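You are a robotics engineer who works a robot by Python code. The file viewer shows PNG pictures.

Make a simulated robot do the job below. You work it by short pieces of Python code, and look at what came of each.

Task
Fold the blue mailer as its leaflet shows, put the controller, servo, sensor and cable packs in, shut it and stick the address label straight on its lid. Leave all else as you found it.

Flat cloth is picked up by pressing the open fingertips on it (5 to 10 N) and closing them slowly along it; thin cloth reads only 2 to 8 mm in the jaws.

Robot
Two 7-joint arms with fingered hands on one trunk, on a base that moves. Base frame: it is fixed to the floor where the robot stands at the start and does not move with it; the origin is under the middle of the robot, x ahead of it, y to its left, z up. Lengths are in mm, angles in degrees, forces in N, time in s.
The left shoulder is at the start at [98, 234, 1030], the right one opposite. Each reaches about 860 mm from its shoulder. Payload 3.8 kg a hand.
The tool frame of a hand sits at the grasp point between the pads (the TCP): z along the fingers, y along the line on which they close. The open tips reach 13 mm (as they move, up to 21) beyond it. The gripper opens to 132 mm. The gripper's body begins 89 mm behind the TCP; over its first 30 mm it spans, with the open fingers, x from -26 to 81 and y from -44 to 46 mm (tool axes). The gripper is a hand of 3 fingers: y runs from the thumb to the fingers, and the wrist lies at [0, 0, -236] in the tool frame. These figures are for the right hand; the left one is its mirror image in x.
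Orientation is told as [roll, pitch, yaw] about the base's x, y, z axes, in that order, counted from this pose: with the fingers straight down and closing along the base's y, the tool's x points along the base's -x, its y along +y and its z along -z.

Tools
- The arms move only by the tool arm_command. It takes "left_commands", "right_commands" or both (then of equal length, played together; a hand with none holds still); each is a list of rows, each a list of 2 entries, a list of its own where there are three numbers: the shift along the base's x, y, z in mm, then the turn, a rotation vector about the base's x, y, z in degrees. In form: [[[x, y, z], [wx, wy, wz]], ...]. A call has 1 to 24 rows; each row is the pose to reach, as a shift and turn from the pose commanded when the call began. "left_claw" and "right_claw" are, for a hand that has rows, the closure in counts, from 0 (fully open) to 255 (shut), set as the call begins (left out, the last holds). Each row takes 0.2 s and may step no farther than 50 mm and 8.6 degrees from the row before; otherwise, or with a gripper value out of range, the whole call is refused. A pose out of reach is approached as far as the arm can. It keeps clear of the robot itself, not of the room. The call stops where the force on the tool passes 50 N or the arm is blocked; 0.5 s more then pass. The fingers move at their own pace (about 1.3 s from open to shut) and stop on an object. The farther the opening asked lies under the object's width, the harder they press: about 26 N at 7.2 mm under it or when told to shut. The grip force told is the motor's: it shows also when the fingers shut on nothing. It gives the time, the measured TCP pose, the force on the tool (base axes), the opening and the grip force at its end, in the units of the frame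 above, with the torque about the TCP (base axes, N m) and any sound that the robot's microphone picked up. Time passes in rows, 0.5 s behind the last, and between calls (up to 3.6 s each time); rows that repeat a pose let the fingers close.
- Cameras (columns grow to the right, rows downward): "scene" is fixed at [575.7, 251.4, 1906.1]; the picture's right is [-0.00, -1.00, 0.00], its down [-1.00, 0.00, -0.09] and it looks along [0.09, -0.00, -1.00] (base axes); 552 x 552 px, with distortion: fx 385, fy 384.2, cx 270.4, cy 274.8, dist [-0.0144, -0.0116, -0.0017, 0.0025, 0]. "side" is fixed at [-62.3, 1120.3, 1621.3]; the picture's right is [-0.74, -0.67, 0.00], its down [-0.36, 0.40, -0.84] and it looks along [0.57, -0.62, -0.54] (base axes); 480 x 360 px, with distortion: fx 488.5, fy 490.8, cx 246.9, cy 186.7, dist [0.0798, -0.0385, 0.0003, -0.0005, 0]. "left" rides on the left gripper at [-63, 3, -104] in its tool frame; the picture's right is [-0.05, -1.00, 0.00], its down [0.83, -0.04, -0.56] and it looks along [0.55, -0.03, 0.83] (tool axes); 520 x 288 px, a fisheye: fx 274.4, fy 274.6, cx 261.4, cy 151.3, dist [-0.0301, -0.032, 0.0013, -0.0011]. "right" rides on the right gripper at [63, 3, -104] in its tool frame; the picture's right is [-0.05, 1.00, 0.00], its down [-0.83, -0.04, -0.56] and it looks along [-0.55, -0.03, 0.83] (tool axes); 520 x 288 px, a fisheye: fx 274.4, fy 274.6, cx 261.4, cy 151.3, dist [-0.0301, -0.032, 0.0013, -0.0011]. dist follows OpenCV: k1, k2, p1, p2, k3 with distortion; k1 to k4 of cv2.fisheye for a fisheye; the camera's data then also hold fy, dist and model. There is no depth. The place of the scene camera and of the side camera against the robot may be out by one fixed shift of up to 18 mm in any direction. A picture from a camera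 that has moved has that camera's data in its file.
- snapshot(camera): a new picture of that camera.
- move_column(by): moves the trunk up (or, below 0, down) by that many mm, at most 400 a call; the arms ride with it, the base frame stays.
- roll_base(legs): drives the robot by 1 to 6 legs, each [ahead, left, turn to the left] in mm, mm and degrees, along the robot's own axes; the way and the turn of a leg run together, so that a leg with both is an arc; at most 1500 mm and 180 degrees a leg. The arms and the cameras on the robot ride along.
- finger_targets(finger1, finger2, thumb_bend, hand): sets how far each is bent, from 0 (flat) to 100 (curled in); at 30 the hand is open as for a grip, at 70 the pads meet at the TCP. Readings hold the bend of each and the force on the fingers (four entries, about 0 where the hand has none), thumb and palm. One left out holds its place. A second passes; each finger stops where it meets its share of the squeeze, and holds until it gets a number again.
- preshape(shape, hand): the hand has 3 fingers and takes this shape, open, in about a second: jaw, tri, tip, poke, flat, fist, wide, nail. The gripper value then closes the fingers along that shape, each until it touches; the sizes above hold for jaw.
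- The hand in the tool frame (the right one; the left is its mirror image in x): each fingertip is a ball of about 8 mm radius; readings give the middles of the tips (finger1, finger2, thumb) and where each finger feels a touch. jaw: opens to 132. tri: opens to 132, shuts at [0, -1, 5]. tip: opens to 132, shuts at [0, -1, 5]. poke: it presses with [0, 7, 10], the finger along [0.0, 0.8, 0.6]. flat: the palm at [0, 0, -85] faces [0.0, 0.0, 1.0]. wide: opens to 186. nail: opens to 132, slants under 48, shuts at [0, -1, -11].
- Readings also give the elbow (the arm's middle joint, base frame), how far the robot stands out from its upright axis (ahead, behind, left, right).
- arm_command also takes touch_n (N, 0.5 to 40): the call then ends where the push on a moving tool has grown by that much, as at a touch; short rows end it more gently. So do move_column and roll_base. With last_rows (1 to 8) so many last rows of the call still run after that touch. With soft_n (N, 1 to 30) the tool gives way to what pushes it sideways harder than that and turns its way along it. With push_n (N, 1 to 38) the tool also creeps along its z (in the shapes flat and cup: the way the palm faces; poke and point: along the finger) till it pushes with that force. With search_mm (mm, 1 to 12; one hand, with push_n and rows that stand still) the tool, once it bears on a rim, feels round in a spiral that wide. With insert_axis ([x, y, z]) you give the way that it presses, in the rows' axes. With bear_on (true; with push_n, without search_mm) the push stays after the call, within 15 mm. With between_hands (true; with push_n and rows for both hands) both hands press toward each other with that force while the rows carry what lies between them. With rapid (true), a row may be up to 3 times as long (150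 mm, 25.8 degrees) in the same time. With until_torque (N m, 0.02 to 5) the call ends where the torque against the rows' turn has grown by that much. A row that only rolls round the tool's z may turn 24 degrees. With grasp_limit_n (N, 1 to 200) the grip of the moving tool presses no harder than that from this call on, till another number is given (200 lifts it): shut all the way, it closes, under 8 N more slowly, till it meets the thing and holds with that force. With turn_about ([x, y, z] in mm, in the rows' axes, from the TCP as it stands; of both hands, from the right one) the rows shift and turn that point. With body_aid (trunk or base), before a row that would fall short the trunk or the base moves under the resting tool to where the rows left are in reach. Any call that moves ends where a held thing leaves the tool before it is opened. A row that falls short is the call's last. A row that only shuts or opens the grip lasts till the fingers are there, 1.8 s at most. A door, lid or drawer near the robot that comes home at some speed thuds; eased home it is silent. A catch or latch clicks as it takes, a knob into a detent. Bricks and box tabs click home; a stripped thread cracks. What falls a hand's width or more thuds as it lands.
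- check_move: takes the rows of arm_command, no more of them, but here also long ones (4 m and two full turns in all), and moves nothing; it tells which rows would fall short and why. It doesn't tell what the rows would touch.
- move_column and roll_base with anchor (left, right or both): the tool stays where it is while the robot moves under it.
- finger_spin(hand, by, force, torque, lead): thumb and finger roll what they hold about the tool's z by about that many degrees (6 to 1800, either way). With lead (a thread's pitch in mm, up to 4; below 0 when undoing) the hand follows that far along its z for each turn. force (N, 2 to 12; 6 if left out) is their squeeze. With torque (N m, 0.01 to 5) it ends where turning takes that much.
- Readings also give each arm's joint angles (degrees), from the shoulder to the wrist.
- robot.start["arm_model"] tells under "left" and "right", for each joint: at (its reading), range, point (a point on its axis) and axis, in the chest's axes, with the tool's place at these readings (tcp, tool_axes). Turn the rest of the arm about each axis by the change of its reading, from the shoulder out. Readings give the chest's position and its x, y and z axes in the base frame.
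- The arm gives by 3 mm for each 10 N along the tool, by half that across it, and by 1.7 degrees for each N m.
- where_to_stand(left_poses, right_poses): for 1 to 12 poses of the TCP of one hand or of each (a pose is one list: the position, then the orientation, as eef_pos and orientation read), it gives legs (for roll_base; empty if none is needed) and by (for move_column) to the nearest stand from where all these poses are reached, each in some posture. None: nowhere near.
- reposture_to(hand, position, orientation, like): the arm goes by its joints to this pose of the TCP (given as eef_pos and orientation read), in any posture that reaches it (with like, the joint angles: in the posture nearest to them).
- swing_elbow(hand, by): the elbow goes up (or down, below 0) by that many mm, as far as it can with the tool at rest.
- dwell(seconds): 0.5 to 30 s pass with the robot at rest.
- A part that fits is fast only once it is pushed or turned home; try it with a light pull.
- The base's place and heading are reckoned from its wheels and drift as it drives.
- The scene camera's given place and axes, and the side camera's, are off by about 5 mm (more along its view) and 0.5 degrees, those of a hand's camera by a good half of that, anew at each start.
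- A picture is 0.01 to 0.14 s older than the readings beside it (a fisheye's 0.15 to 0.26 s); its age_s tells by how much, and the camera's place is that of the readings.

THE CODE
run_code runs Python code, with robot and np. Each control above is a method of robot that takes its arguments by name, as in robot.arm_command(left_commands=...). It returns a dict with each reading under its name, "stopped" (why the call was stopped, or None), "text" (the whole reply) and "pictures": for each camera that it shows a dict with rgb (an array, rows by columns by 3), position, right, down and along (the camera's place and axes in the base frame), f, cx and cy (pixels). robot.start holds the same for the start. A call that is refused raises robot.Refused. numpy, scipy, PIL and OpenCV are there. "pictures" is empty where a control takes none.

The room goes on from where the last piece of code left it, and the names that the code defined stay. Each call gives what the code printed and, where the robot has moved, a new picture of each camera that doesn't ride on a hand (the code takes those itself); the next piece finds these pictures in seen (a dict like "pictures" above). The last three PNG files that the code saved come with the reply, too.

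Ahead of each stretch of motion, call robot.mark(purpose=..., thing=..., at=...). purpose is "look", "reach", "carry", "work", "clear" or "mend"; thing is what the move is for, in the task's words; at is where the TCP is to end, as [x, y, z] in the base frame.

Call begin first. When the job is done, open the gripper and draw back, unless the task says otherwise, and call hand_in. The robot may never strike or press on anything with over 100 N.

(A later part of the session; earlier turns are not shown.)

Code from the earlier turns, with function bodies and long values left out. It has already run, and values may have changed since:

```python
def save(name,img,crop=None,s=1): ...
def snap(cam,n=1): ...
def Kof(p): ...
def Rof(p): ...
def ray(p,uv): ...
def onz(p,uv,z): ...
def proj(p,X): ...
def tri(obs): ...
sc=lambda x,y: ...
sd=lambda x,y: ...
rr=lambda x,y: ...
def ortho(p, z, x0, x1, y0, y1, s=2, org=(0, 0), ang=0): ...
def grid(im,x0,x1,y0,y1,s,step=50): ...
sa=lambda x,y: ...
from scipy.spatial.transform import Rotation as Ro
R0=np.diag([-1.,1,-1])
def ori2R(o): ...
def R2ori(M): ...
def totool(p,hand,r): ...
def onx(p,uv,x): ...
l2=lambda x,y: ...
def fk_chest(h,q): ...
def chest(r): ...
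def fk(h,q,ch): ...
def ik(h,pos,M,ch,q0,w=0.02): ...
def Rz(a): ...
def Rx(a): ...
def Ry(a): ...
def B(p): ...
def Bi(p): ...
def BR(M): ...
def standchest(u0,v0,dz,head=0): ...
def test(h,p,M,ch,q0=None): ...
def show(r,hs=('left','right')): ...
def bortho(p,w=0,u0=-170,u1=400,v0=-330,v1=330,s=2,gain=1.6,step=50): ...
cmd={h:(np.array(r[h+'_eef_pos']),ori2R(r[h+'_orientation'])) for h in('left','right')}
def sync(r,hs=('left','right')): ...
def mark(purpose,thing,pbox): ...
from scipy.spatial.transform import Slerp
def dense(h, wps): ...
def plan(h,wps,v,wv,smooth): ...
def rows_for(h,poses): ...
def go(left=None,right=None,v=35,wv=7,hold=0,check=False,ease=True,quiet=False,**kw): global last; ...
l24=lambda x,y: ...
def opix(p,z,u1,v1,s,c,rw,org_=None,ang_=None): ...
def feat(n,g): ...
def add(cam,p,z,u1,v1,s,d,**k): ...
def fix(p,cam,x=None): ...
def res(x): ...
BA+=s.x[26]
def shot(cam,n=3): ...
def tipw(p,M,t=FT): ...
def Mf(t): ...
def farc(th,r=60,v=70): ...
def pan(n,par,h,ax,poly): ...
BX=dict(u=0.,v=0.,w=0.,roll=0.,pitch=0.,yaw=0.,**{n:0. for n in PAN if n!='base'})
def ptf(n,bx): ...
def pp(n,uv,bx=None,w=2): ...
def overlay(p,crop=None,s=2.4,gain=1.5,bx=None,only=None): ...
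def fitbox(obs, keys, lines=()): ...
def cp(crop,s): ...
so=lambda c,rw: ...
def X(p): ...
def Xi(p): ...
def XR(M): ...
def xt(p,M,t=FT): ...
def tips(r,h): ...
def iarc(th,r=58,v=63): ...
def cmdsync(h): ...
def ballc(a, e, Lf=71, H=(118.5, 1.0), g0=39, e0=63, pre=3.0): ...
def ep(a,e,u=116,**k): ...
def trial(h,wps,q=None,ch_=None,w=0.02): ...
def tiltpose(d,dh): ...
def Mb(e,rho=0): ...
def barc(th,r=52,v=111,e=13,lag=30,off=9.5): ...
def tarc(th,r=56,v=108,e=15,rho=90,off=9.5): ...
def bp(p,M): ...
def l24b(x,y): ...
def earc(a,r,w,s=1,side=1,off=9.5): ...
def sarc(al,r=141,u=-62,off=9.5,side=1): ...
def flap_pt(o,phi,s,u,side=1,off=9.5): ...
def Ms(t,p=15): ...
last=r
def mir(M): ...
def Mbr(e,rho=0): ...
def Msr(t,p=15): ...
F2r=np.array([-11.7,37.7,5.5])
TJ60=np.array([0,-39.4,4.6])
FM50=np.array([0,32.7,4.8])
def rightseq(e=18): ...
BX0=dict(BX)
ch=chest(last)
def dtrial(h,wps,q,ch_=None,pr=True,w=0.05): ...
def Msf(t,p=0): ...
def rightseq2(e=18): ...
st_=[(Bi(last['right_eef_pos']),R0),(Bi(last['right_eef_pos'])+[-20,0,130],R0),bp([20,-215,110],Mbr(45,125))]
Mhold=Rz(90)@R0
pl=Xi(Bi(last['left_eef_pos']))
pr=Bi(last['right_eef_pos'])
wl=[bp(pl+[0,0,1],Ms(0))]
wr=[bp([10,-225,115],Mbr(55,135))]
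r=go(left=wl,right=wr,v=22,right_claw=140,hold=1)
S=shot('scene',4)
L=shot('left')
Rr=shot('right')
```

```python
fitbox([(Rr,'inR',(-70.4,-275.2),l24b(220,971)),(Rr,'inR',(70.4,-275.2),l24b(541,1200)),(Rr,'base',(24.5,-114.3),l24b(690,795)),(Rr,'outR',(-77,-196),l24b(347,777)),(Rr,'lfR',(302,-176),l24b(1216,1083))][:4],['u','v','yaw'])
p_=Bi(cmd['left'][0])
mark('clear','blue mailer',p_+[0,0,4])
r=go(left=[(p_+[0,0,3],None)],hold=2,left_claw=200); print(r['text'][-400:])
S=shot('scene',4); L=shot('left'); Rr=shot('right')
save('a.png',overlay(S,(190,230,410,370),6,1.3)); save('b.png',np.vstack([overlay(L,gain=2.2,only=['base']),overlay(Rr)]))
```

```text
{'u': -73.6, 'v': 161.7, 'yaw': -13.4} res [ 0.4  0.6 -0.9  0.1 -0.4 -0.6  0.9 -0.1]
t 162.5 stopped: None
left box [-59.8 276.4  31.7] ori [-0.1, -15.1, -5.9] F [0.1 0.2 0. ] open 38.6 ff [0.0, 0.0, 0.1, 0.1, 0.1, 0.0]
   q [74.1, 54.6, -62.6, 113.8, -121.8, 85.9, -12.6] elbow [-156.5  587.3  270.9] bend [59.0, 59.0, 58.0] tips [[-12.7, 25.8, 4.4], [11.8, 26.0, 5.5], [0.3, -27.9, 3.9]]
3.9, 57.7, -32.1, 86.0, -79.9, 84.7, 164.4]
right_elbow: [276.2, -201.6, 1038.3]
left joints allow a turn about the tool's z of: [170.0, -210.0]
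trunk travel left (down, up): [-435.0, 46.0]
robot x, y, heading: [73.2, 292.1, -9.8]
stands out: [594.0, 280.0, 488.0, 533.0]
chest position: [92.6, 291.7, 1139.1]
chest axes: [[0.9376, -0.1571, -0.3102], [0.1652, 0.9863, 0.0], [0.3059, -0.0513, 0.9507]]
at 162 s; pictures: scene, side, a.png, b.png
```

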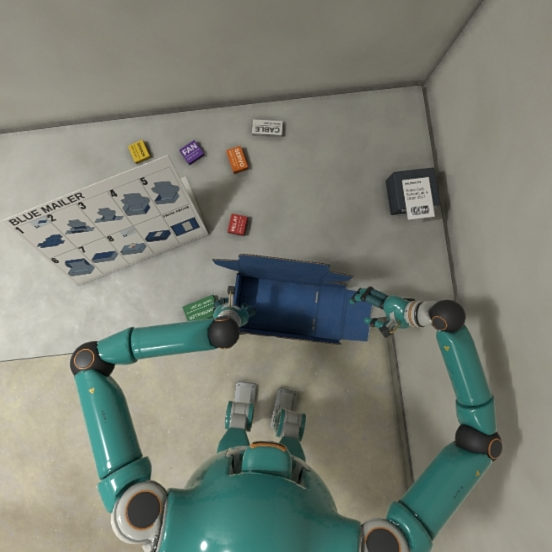

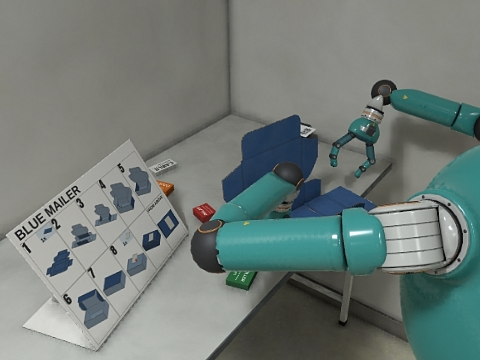

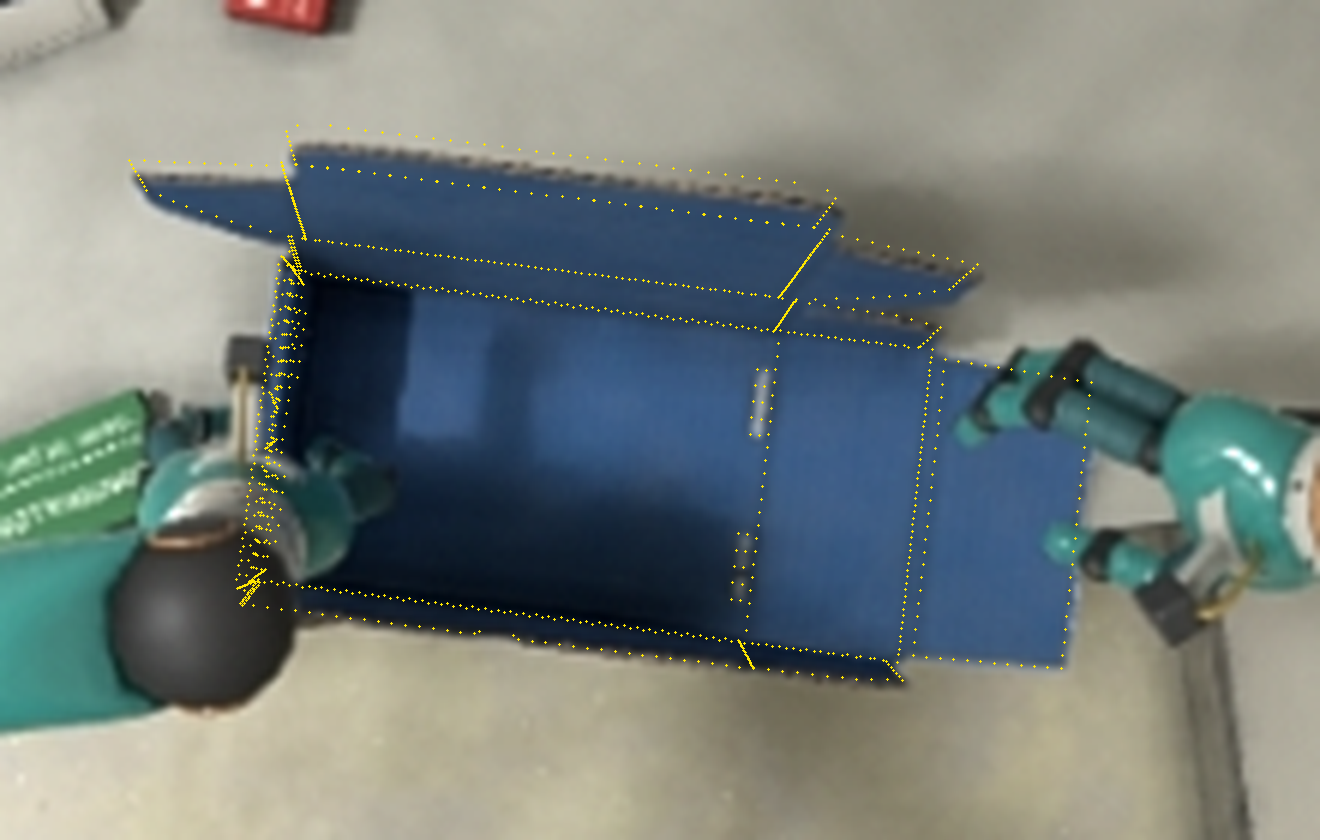

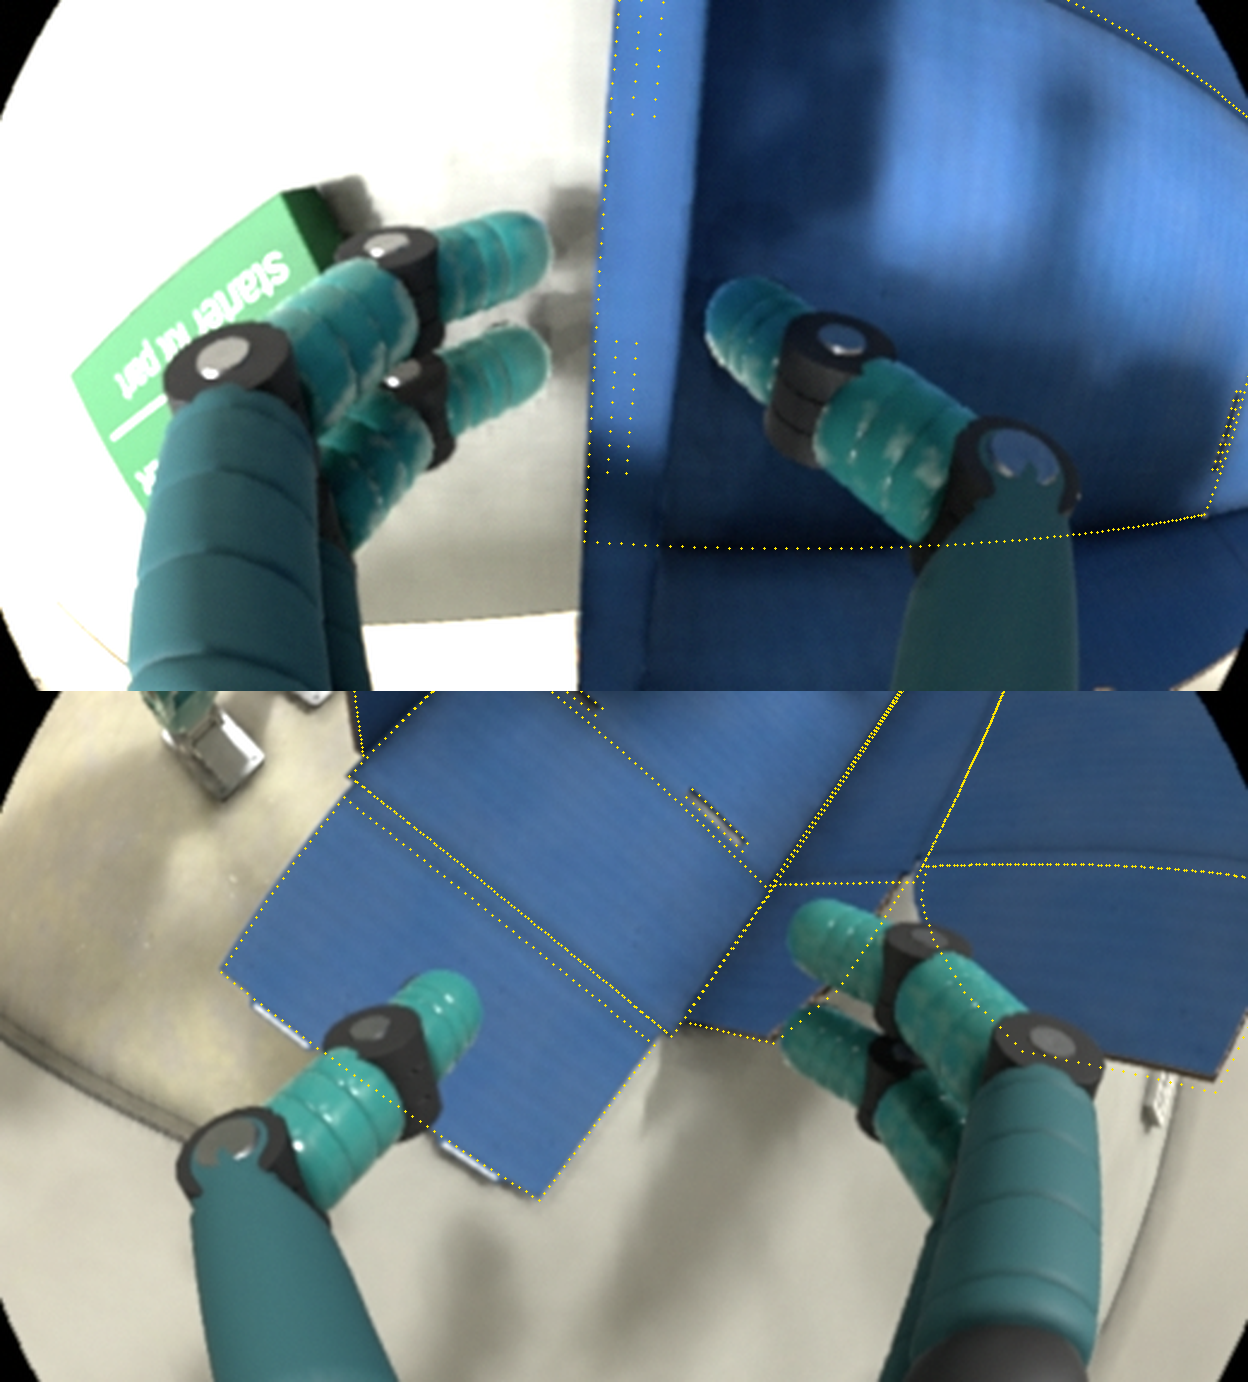

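```python
BX.update(back=83.5,lid=2.5,front=83)
Mhold=Rz(90)@R0
wl=[bp([-11,116,98],Ms(0,10)),bp([-3,78,108],Rz(40)@R0),bp([5,36,72],Rz(82)@R0),bp([5,30,17],Mhold)]
Mk=Mbr(20,80)
wr=[bp([40,-235,70],Mbr(33,98)),xt([91,-212,18],Mk,F2r)]
go(left=wl,right=wr,v=26,wv=8,check=True)
mark('reach','blue mailer',wl[-1][0])
r=go(left=wl,right=wr,v=26,wv=8); print(tips(r,'left'),tips(r,'right'))
mark('work','blue mailer',X([5,30,14]))
r=robot.arm_command(left_commands=[[[0,0,0],[0,0,0]]]*4,push_n=22,bear_on=True); last=r; sync(r,['left']); show(r); print(tips(r,'left'))
S=shot('scene',4); L=shot('left'); Rr=shot('right')
save('a.png',overlay(S,(190,230,410,370),6,1.3)); save('b.png',np.vstack([overlay(L,gain=1.8),overlay(Rr)]))
```

```text
every row is in reach
left fingertips at the last pose, as now bent (base frame): [[562.0, 291.0, 791.0], [559.0, 267.0, 791.0], [614.0, 273.0, 792.0]]
right fingertips at the last pose, as now bent (base frame): [[648.0, 32.0, 821.0], [643.0, 25.0, 798.0], [571.0, 42.0, 822.0]]
t 166.4 stopped: None
left box [-61.5 190.4  16.7] ori [-0.2, 0.1, 83.2] F [-0.2  2.3  5.3] open 41.6 ff [3.6, 1.7, 0.1, 0.0, 0.0, 0.0]
   q [78.0, 34.6, -57.3, 87.3, -113.0, 94.3, 66.0] elbow [-144.6  478.3  241. ] bend [58.0, 58.0, 57.0] tips [[-12.2, 28.8, 5.1], [12.0, 27.6, 5.3], [0.4, -29.5, 4.0]]
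right box [-66.7 -55.5  38.1] ori [-26.1, 68.3, -124.9] F [ 0.  -0.5 -0.5] open 59.5 ff [0.0, 0.0, 0.0, 0.0, 0.0, 0.1]
   q [66.5, 48.0, -56.0, 45.2, -31.1, 78.0, 172.7] elbow [-390.2 -209.8  225.5] bend [52.0, 52.0, 52.0] tips [[12.0, 38.4, 4.3], [-11.9, 37.5, 5.1], [-0.3, -38.9, 3.5]]
left_touch [[-12.6, 27.0, 13.9], [10.4, 27.7, 13.9], None]
[[-23.7  42.8  11.5]
 [-22.4  18.6  11.3]
 [ 34.6  30.5  12.8]] [[  96.9 -204.    41.6]
 [  91.9 -211.    19.2]
 [  18.7 -204.2   43. ]]
t 167.3 stopped: None
left box [-61.1 190.1  16.5] ori [0.2, 0.3, 83.1] F [-0.5  4.4 21.9] open 41.0 ff [6.0, 8.4, 0.1, 0.1, 7.9, 0.1]
   q [78.1, 34.3, -57.3, 86.5, -112.7, 94.3, 65.4] elbow [-145.6  477.6  244.7] bend [58.0, 58.0, 58.0] tips [[-12.2, 28.8, 5.1], [12.0, 27.6, 5.3], [0.4, -29.5, 4.0]]
right box [-68.8 -57.   36.7] ori [-26.0, 68.1, -124.7] F [-0.4  0.2  0.9] open 59.5 ff [0.0, 0.0, 0.0, 0.1, 0.0, 0.0]
   q [66.4, 47.9, -56.0, 45.1, -31.2, 78.0, 172.6] elbow [-391.4 -207.8  225. ] bend [52.0, 52.0, 52.0] tips [[12.0, 38.4, 4.3], [-11.9, 37.5, 5.1], [-0.3, -38.9, 3.5]]
left_touch [[-12.4, 27.2, 14.2], [10.9, 27.7, 14.1], [-0.9, -32.5, 14.2]]
[[-23.3  42.6  11.4]
 [-22.1  18.4  11.4]
 [ 35.   30.1  12.4]]
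at 167 s; pictures: scene, side, a.png, b.png
```

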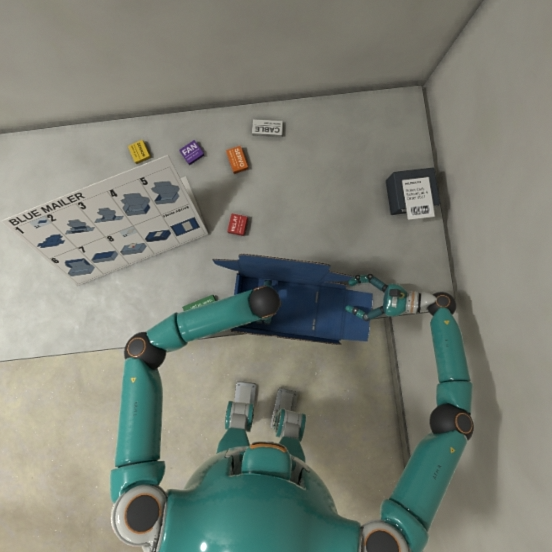

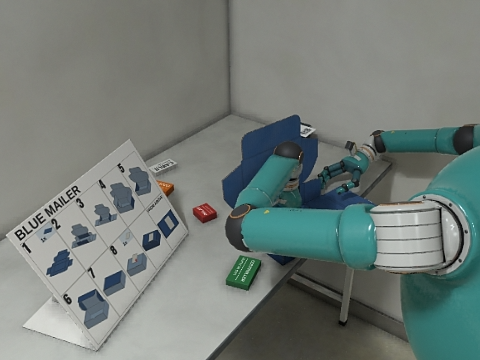

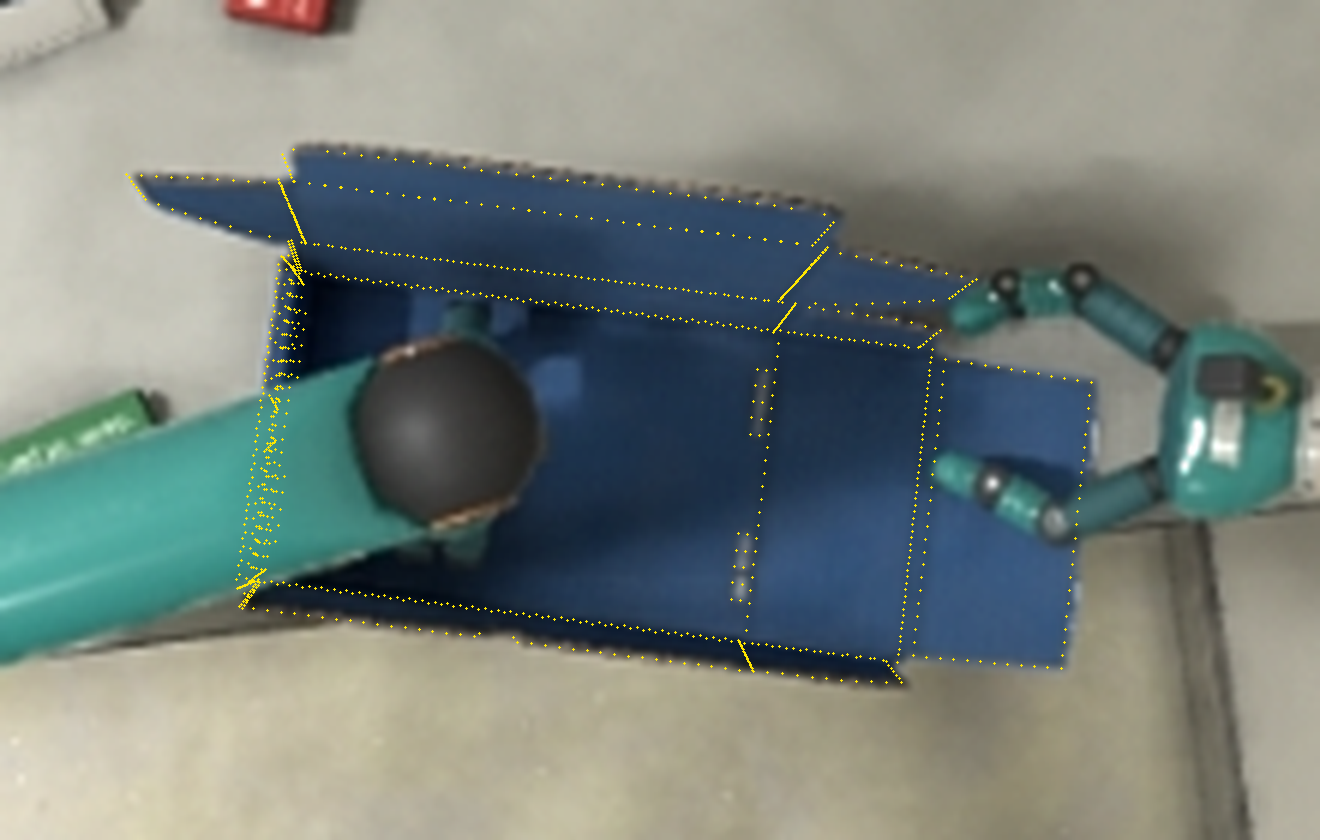

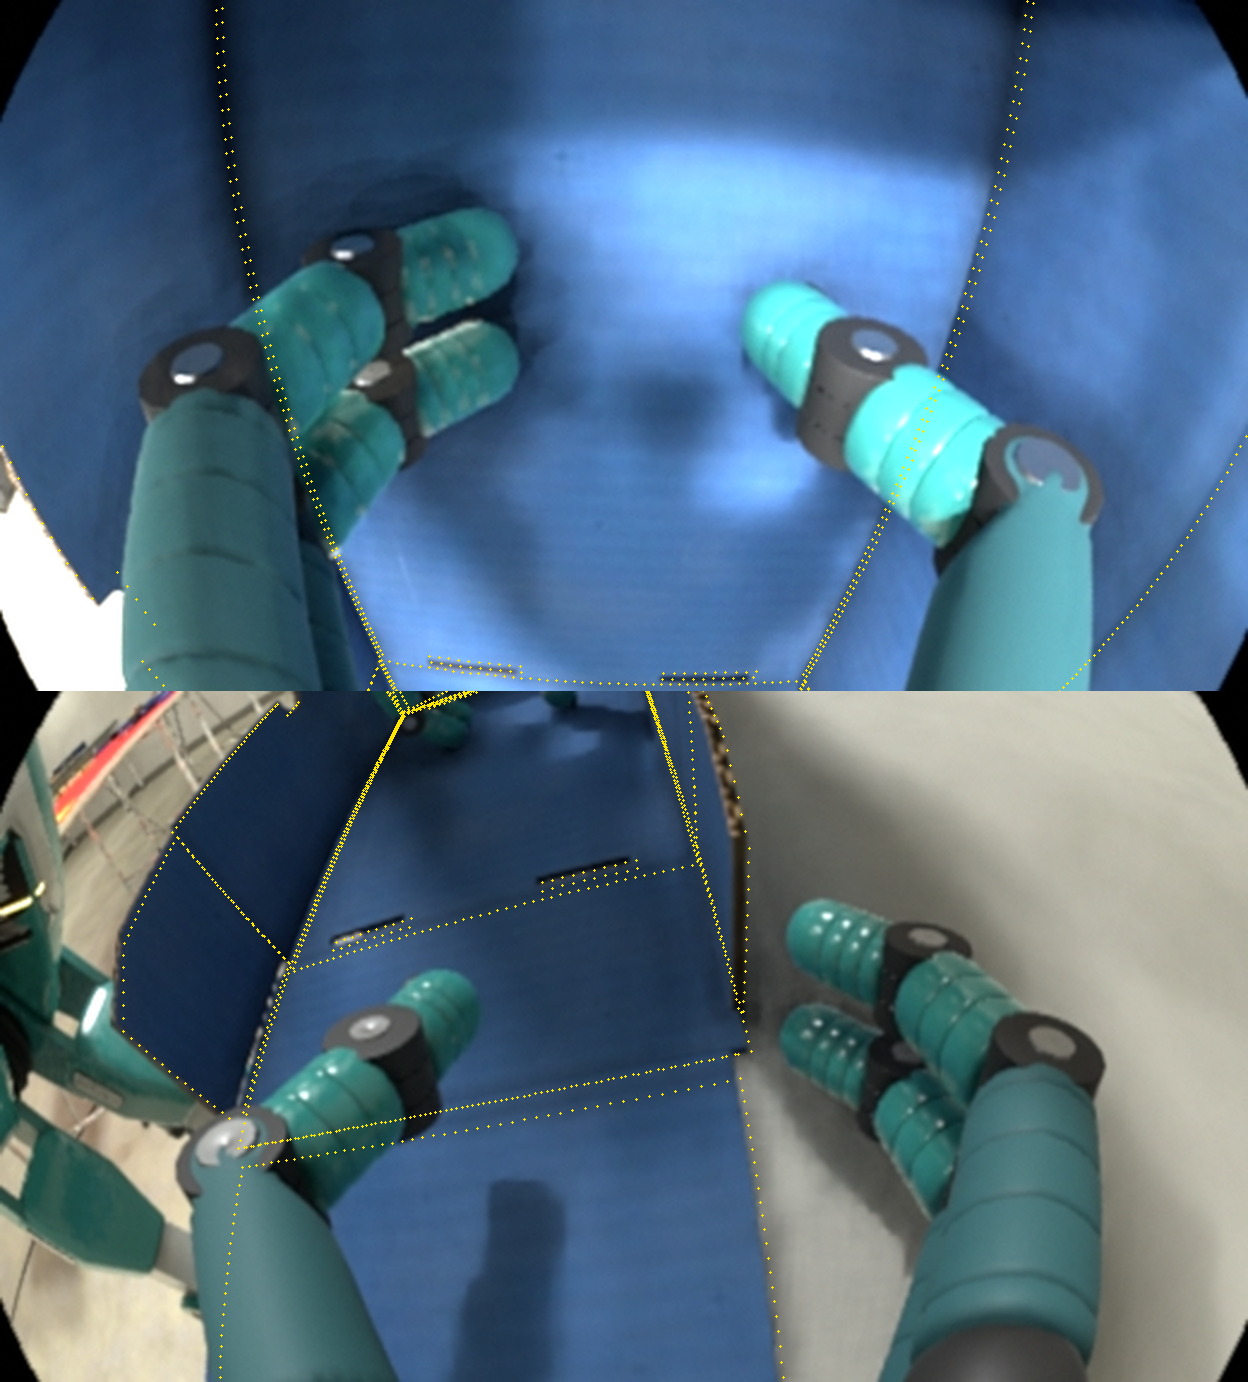

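```python
Mk=Mbr(20,81)
wa=[xt([89.5,-194,16.5],Mk,F2r),xt(earc(0,60,15.5,1,-1,11),Mk,F2r)]
wb=[xt(earc(a,r_,w,1,-1),Mk,F2r) for a,r_,w in((15,59,16),(30,58,17.5),(45,56,19.5),(60,50,21),(75,44,22),(90,41,22))]
go(right=wa+wb,check=True,v=10)
dtrial('right',[(Bi(last['right_eef_pos']),Mk_ if False else Rz(-BA)@ori2R(last['right_orientation']))]+wa+wb,last['right_joint angles']);
Mk2=Mbr(20,98); Mk3=Rz(-2.7)@Mbr(20,90)
wc=[bp([2,-170,40],Mbr(20,84)),bp([-5,-210,32],Mbr(20,91)),xt([-91,-203,17],Mk2,TJ60),xt(earc(0,60,16,-1,-1,11),Mk2,TJ60)]
wd=[xt(earc(a,r_,w,-1,-1),Mbr(20,ro),TJ60) for a,r_,w,ro in((15,59,16.5,98),(30,58,18,97),(45,56,20,96),(60,50,22,94))]+[xt([-34,-135,25],Mk3,TJ60),xt([-38.5,-115,27],Mk3,TJ60),xt([-38.5,-97,28],Mk3,TJ60)]
for p,M in wd[-1:]: print(Xi(p+M@F2r),Xi(p+M@[12,38.4,4.3]),Xi(p+M@TJ60))
go(right=wa+wb+wc+wd,check=True,v=25)
```

```text
every row is in reach
right fingertips at the last pose, as now bent (base frame): [[604.0, 123.0, 825.0], [599.0, 116.0, 802.0], [526.0, 132.0, 825.0]]
right [-69. -57.  37.] [ 67.  48. -58.  45. -29.  78. 172.] 0.0 wrist [-120. -274.  116.] elbow [-390. -209.  228.]
right [-66. -39.  35.] [ 68.  49. -60.  49. -29.  74. 172.] 0.0 wrist [-117. -255.  116.] elbow [-391. -210.  228.]
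right [-63. -23.  34.] [ 68.  49. -63.  52. -26.  71. 172.] 0.0 wrist [-115. -239.  115.] elbow [-389. -210.  231.]
right [-80. -18.  34.] [ 67.  53. -64.  59. -25.  67. 172.] 0.0 wrist [-131. -234.  115.] elbow [-405. -225.  236.]
right [-93. -11.  36.] [ 66.  56. -66.  65. -23.  63. 172.] 0.0 wrist [-145. -227.  117.] elbow [-417. -235.  241.]
right [-103.    1.   38.] [ 66.  58. -67.  70. -22.  60. 172.] 0.0 wrist [-154. -215.  119.] elbow [-424. -242.  246.]
right [-105.   15.   39.] [ 67.  58. -69.  74. -21.  57. 172.] 0.0 wrist [-157. -201.  120.] elbow [-423. -243.  250.]
right [-104.   27.   40.] [ 68.  58. -71.  75. -20.  54. 172.] 0.0 wrist [-155. -189.  121.] elbow [-419. -242.  253.]
right [-102.   38.   40.] [ 69.  57. -73.  76. -19.  53. 172.] 0.0 wrist [-154. -178.  121.] elbow [-415. -240.  254.]
[  38.4 -103.8   16.7] [ 39.4 -96.8  39.4] [-38.5 -97.   28. ]
every row is in reach
right fingertips at the last pose, as now bent (base frame): [[606.0, 147.0, 820.0], [604.0, 139.0, 797.0], [529.0, 155.0, 809.0]]
at 167 s; pictures: scene, side
```

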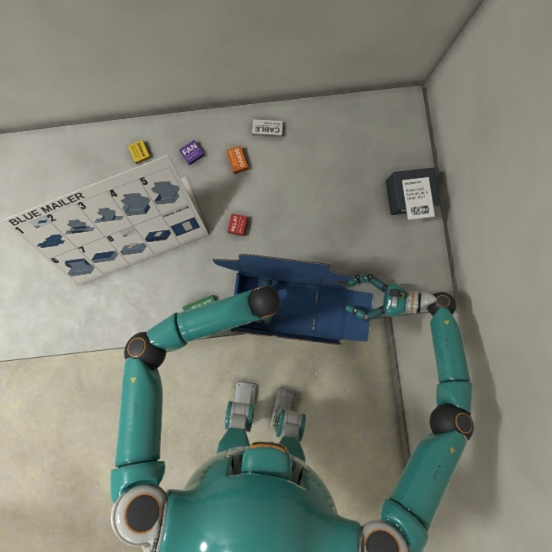

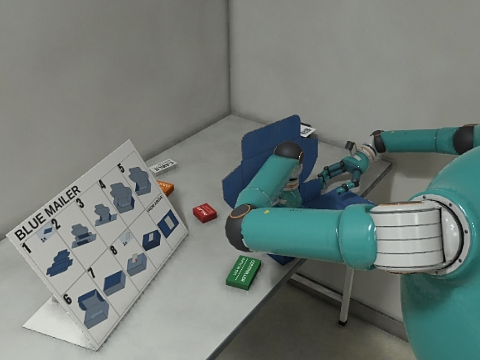

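```python
mark('work','blue mailer',wb[-1][0])
r=go(right=wa+wb,v=11,hold=1); print(tips(r,'right'))
BX.update(beR=92)
Rr=shot('right'); L=shot('left'); save('b.png',np.vstack([overlay(L,gain=1.8),overlay(Rr,gain=1.8)]))
```

```text
t 170.5 stopped: None
right box [-104.9   37.4   40.7] ori [-23.4, 68.7, -121.9] F [-0.3 -0.5 -0.1] open 58.3 ff [0.8, 0.0, 0.1, 0.0, 0.1, 0.0]
   q [66.3, 56.8, -69.1, 76.3, -21.8, 53.1, 173.2] elbow [-416.2 -240.1  248.1] bend [53.0, 52.0, 52.0] tips [[12.4, 36.4, 4.7], [-11.9, 37.5, 5.1], [-0.3, -38.9, 3.5]]
left_touch [[-12.9, 27.0, 14.3], [9.9, 28.6, 14.1], [-0.2, -32.2, 14.3]]
right_touch [[16.0, 35.9, 15.1], None, None]
[[  36.3 -121.5   45.4]
 [  33.6 -129.2   22.5]
 [ -40.1 -123.    44.9]]
at 171 s; pictures: scene, side, b.png
```

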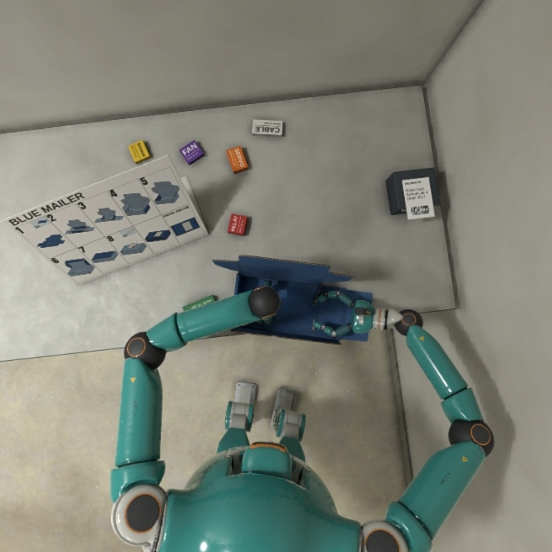

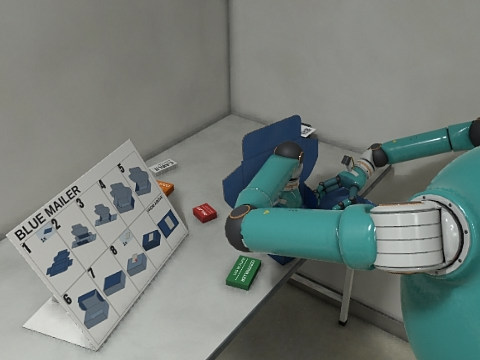

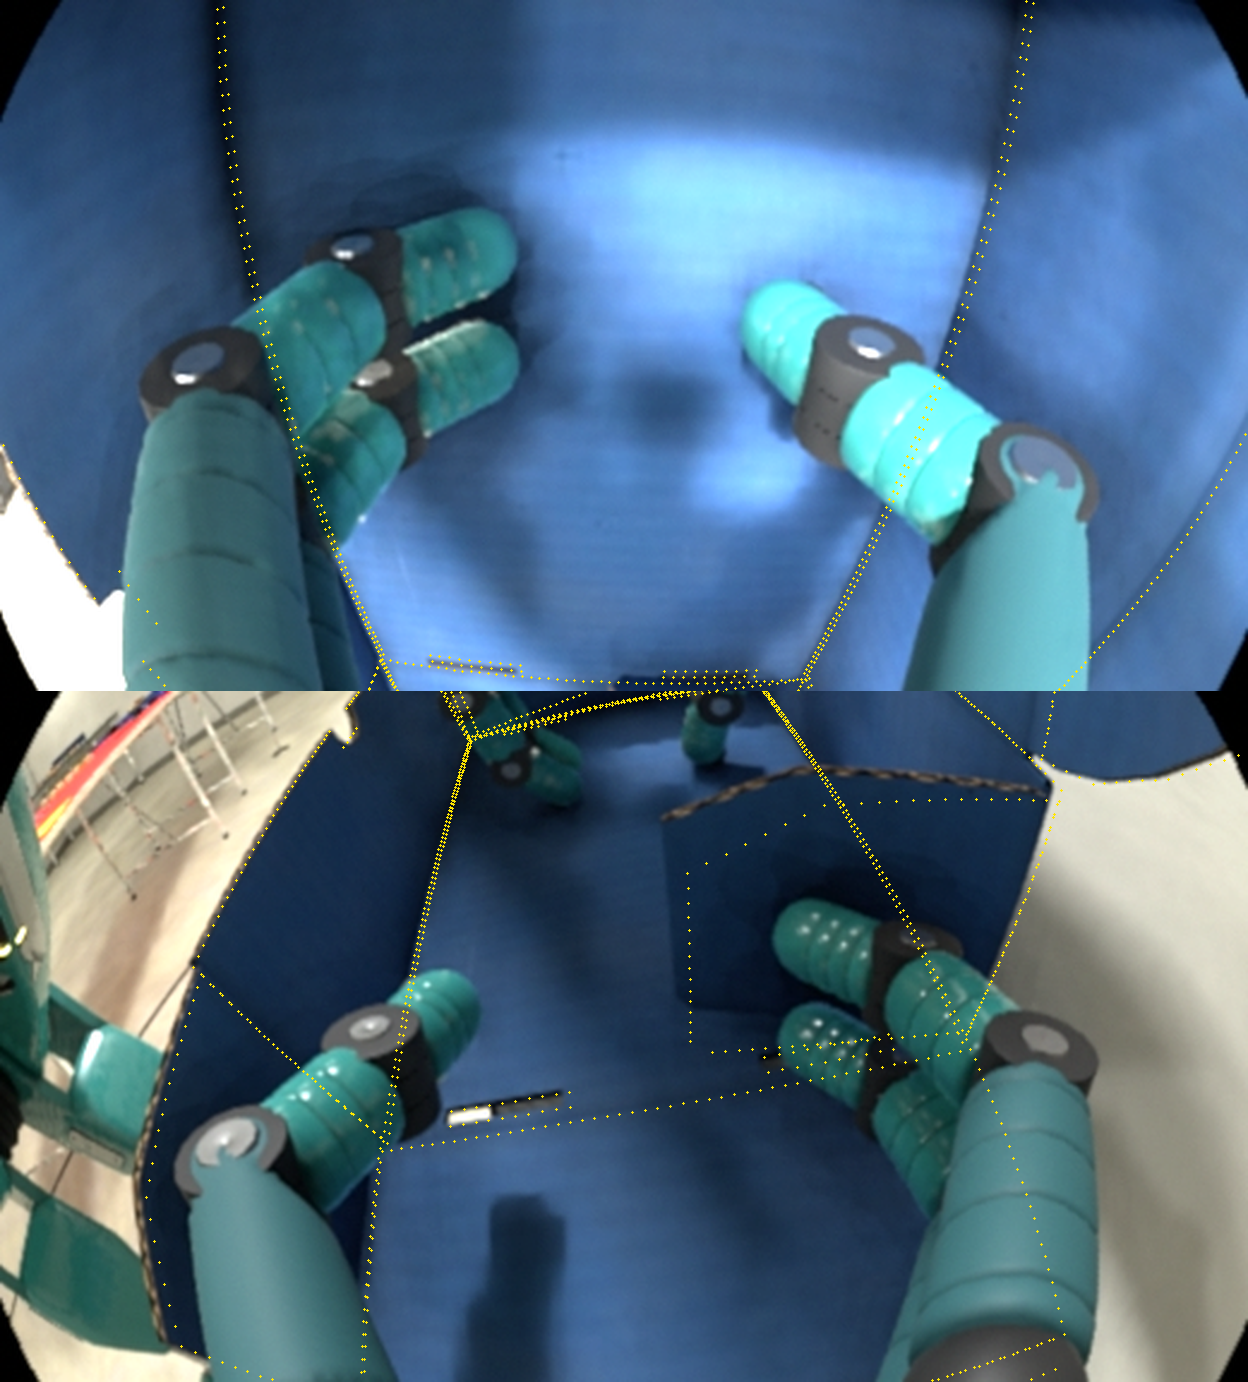

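```python
mark('reach','blue mailer',wc[-1][0])
r=go(right=wc,v=22,quiet=True); print(tips(r,'right'),r['stopped'],r['right_wrist_force'])
mark('work','blue mailer',wd[-1][0])
r=go(right=wd,v=10,hold=2); print(tips(r,'right'))
BX.update(beR=131,feR=131)
Rr=shot('right'); a=overlay(Rr,gain=1.8)
if not r['stopped'] and max(r['right_finger forces'])<5:
    mark('clear','blue mailer',X([0,-175,45]))
    r=go(right=[bp([0,-130,32],Mk3),bp([0,-175,45],Mk3)],v=18,hold=1)
BX.update(beR=90,feR=90)
Rr=shot('right'); save('b.png',np.vstack([a,overlay(Rr,gain=1.8)]))
S=shot('scene',4); save('a.png',overlay(S,(190,230,410,370),6,1.3))
```

```text
[[ -15.3 -169.5   37.1]
 [ -11.8 -177.2   14.5]
 [ -89.  -178.5   15.8]] None [-0.7, 0.2, 0.4]
t 177.0 stopped: None
right box [-97.3  59.9  31.1] ori [0.4, 70.5, -99.3] F [ 0.3 -2.1  0. ] open 59.1 ff [1.0, 0.0, 0.0, 0.1, 1.0, 0.0]
   q [67.4, 55.5, -72.5, 78.3, -19.0, 46.4, 163.1] elbow [-410.2 -236.4  244.2] bend [52.0, 52.0, 53.0] tips [[11.6, 37.0, 5.0], [-11.9, 37.5, 5.1], [0.4, -39.6, 5.3]]
left_touch [[-12.0, 25.6, 13.4], [11.3, 25.5, 13.0], [-1.3, -23.5, 13.0]]
right_touch [[16.7, 38.5, 14.1], None, [4.8, -43.5, 13.8]]
[[  37.8  -97.7   40.5]
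 [  38.  -105.4   18.3]
 [ -38.8  -97.6   29.6]]
t 178.7 stopped: None
right box [-113.6   -9.5   46.1] ori [0.5, 70.5, -99.3] F [-0.  -0.2  0.2] open 59.7 ff [0.0, 0.1, 0.0, 0.0, 0.0, 0.1]
   q [65.8, 62.2, -70.6, 76.0, -16.7, 55.4, 160.7] elbow [-435.  -256.1  261.2] bend [52.0, 52.0, 52.0] tips [[11.6, 38.0, 4.9], [-11.9, 37.5, 5.1], [-0.6, -39.1, 3.2]]
left_touch [[-11.5, 25.4, 13.2], [11.7, 25.2, 12.9], [-0.7, -24.0, 13.0]]
at 179 s; pictures: scene, side, b.png, a.png
```

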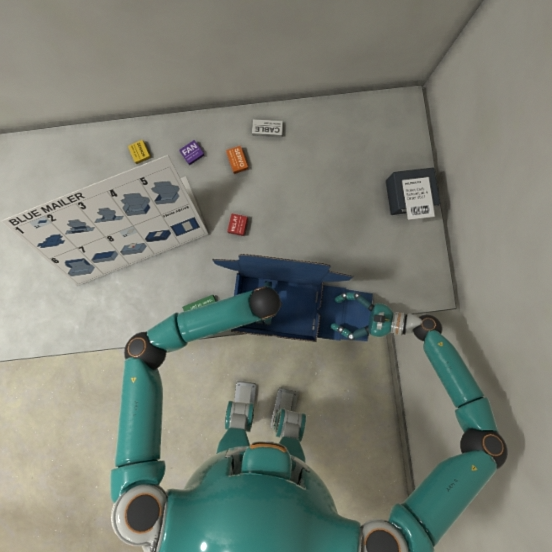

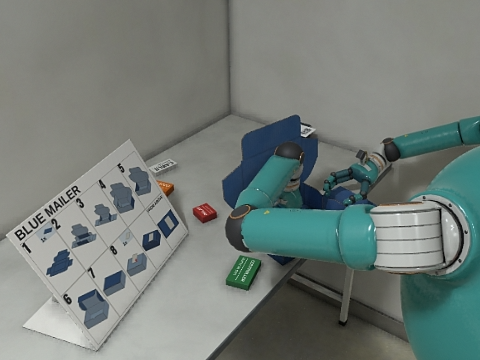

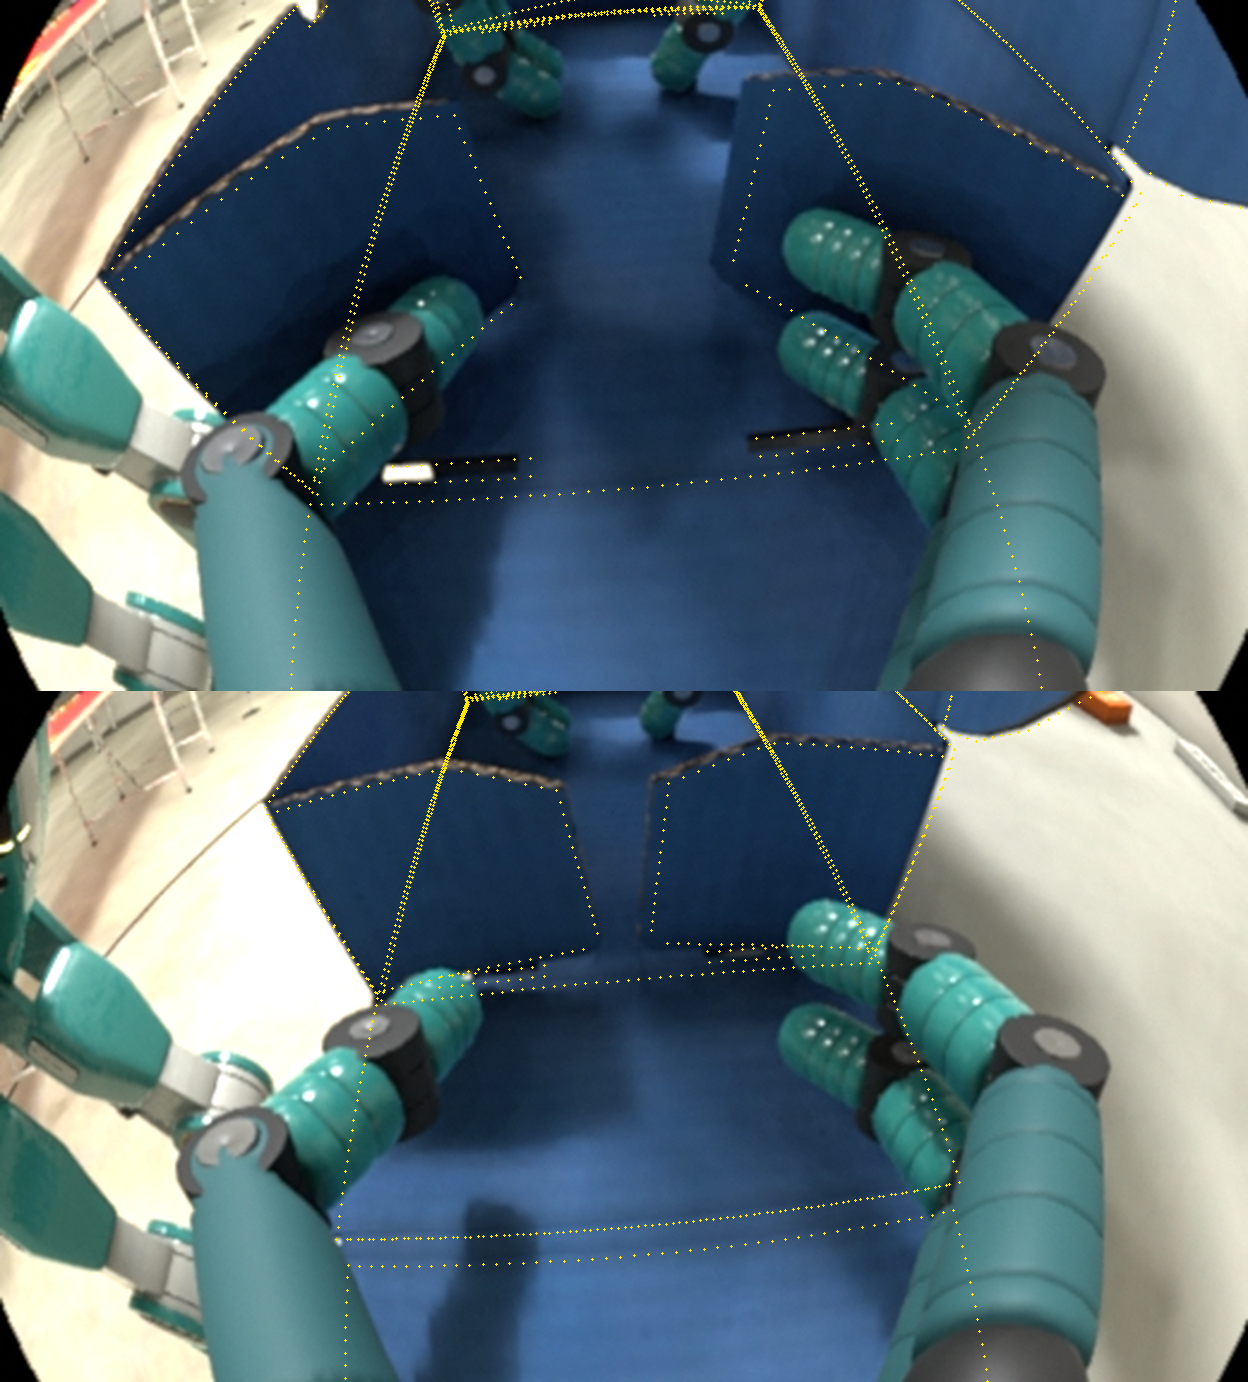

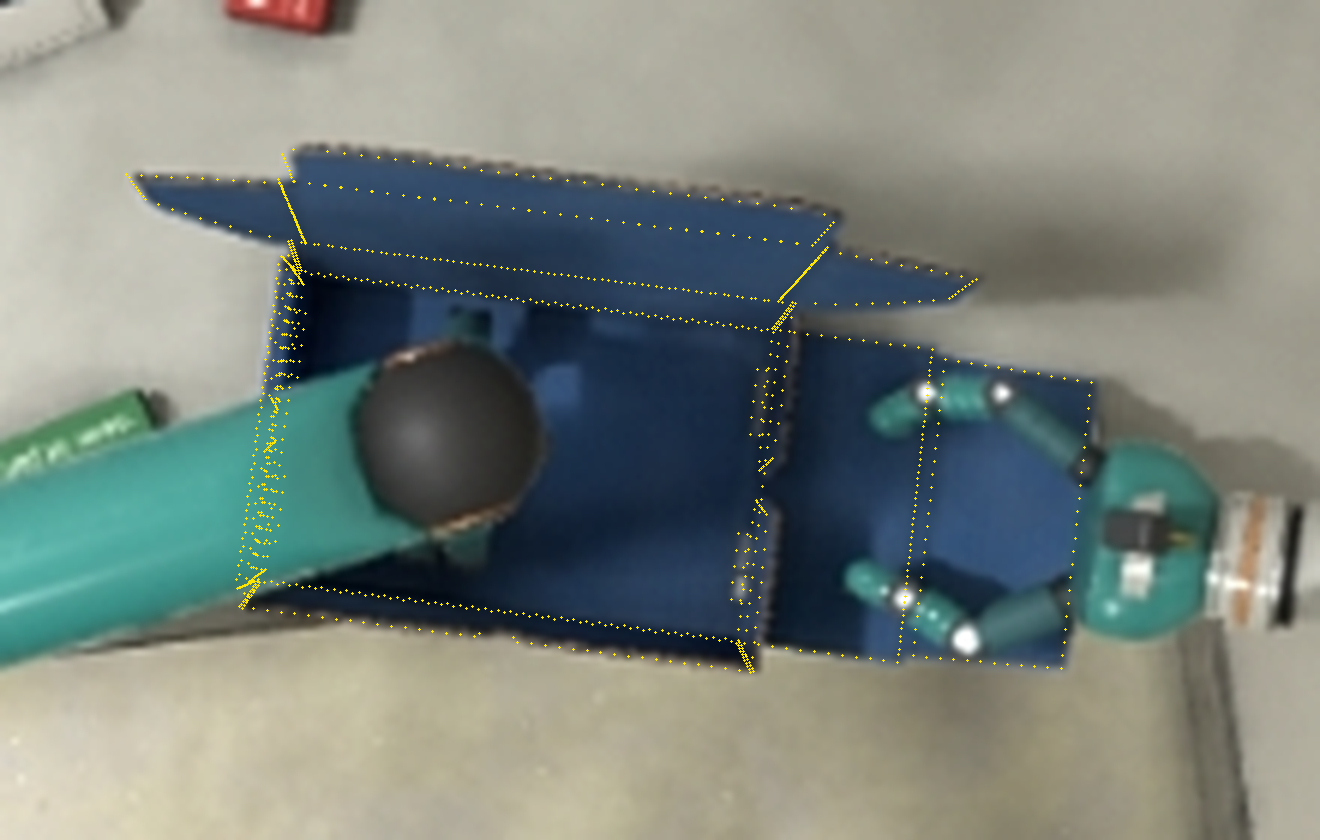

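```python
def l24c(x,y): return l24(x,y-691)
fitbox([(Rr,'beR',(149,-118),l24b(949,744)),(Rr,'beR',(132,-189),l24b(652,778)),(Rr,'feR',(-149,-118),l24b(268,803)),(Rr,'feR',(-132,-189),l24b(566,785)),(Rr,'base',(-77,-121),l24b(375,1002)),(Rr,'outR',(-77,-196),l24b(337,1240))],['u','back','front','beR','feR'])
w0=[xt([-45,-250,45],Mbr(38,135),TJ60),xt([-45,-300,30],Mbr(53,174),TJ60),xt([-45,-305,-6],Mbr(55,180),TJ60),xt([-45,-293,-24],Mbr(55,180),TJ60),xt([-45,-262,-24],Mbr(55,180),TJ60)]
w1=[xt(sarc(al,r_,u,side=-1),Mbr(e_,180),TJ60) for al,r_,u,e_ in((0,141,-45,55),(10,141,-44,55),(25,140,-38,55),(40,140,-30,56),(55,139,-22,58),(70,138,-16,62),(85,137,-12,66),(97,137,-10,68))]
for p,M in w0+w1: print(Xi(p+M@TJ60).round(),Xi(p+M@[12,38,5]).round(),Xi(p+M@[-12,38,5]).round())
cur=(Bi(last['right_eef_pos']),Rz(-BA)@ori2R(last['right_orientation']))
dtrial('right',[cur]+w0+w1,last['right_joint angles']);
go(right=w0,check=True,v=22)
```

```text
{'u': -73.5, 'back': 86.2, 'front': 84.8, 'beR': 97.0, 'feR': 94.7} res [-3.   4.9  1.4  0.   2.5  3.6 -0.6  0.1  0.3  1.4 -0.2 -0.6]
[ -45. -250.   45.] [   1. -211.   95.] [  18. -221.   81.]
[ -45. -300.   30.] [ -49. -237.   77.] [ -25. -239.   75.]
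[ -45. -305.   -6.] [ -57. -241.   38.] [ -33. -241.   38.]
[ -45. -293.  -24.] [ -57. -229.   20.] [ -33. -229.   20.]
[ -45. -262.  -24.] [ -57. -198.   20.] [ -33. -198.   20.]
[ -45. -262.   -9.] [ -57. -198.   35.] [ -33. -198.   35.]
[ -44. -262.   16.] [ -56. -198.   60.] [ -32. -198.   60.]
[ -38. -252.   51.] [ -50. -188.   95.] [ -26. -188.   95.]
[ -30. -234.   83.] [ -42. -170.  126.] [ -18. -170.  126.]
[ -22. -209.  109.] [ -34. -143.  150.] [ -10. -143.  150.]
[ -16. -177.  127.] [ -28. -109.  163.] [  -4. -109.  163.]
[ -12. -142.  136.] [-24. -72. 167.] [  0. -72. 167.]
[ -10. -114.  138.] [-22. -42. 166.] [  2. -42. 166.]
right [-114.  -10.   46.] [ 66.  62. -71.  76. -17.  55. 161.] 0.0 wrist [-176. -223.  125.] elbow [-440. -257.  262.]
right [-145.  -64.   70.] [ 70.  74. -69.  86. -37.  57. 135.] 0.0 wrist [-188. -246.  215.] elbow [-466. -282.  319.]
right [-176.  -93.   57.] [ 71.  79. -68.  96. -56.  56. 110.] 0.0 wrist [-209. -231.  246.] elbow [-486. -291.  342.]
right [-181.  -96.   20.] [ 69.  77. -70.  95. -59.  54. 104.] 0.0 wrist [-213. -228.  214.] elbow [-483. -289.  327.]
right [-178.  -84.    2.] [ 68.  75. -71.  94. -61.  52. 105.] 0.0 wrist [-210. -216.  196.] elbow [-475. -285.  315.]
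right [-171.  -54.    2.] [ 70.  72. -72.  96. -64.  50. 110.] 0.0 wrist [-203. -186.  196.] elbow [-462. -279.  312.]
right [-171.  -54.   17.] [ 71.  74. -72.  98. -64.  51. 112.] 0.0 wrist [-203. -186.  211.] elbow [-464. -282.  320.]
right [-170.  -54.   42.] [ 73.  75. -71. 100. -63.  53. 113.] 0.0 wrist [-201. -186.  236.] elbow [-467. -284.  333.]
right [-162.  -46.   77.] [ 77.  76. -70. 101. -62.  55. 117.] 0.0 wrist [-193. -178.  271.] elbow [-462. -283.  348.]
right [-150.  -30.  109.] [ 82.  75. -69. 102. -63.  58. 123.] 0.0 wrist [-181. -159.  305.] elbow [-449. -278.  360.]
right [-136.   -6.  134.] [ 87.  72. -70. 102. -66.  61. 129.] 0.0 wrist [-165. -128.  334.] elbow [-427. -268.  370.]
right [-123.   25.  149.] [ 93.  67. -72. 102. -70.  64. 138.] 0.0 wrist [-148.  -83.  358.] elbow [-396. -250.  381.]
right [-110.   59.  156.] [ 99.  61. -74. 100. -73.  66. 145.] 0.0 wrist [-133.  -34.  372.] elbow [-363. -224.  389.]
right [-102.   87.  157.] [101.  55. -76.  98. -75.  67. 150.] 0.0 wrist [-122.    1.  376.] elbow [-340. -203.  392.]
every row is in reach
right fingertips at the last pose, as now bent (base frame): [[498.0, 57.0, 800.0], [522.0, 54.0, 800.0], [502.0, -7.0, 757.0]]
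at 179 s; pictures: scene, side
```

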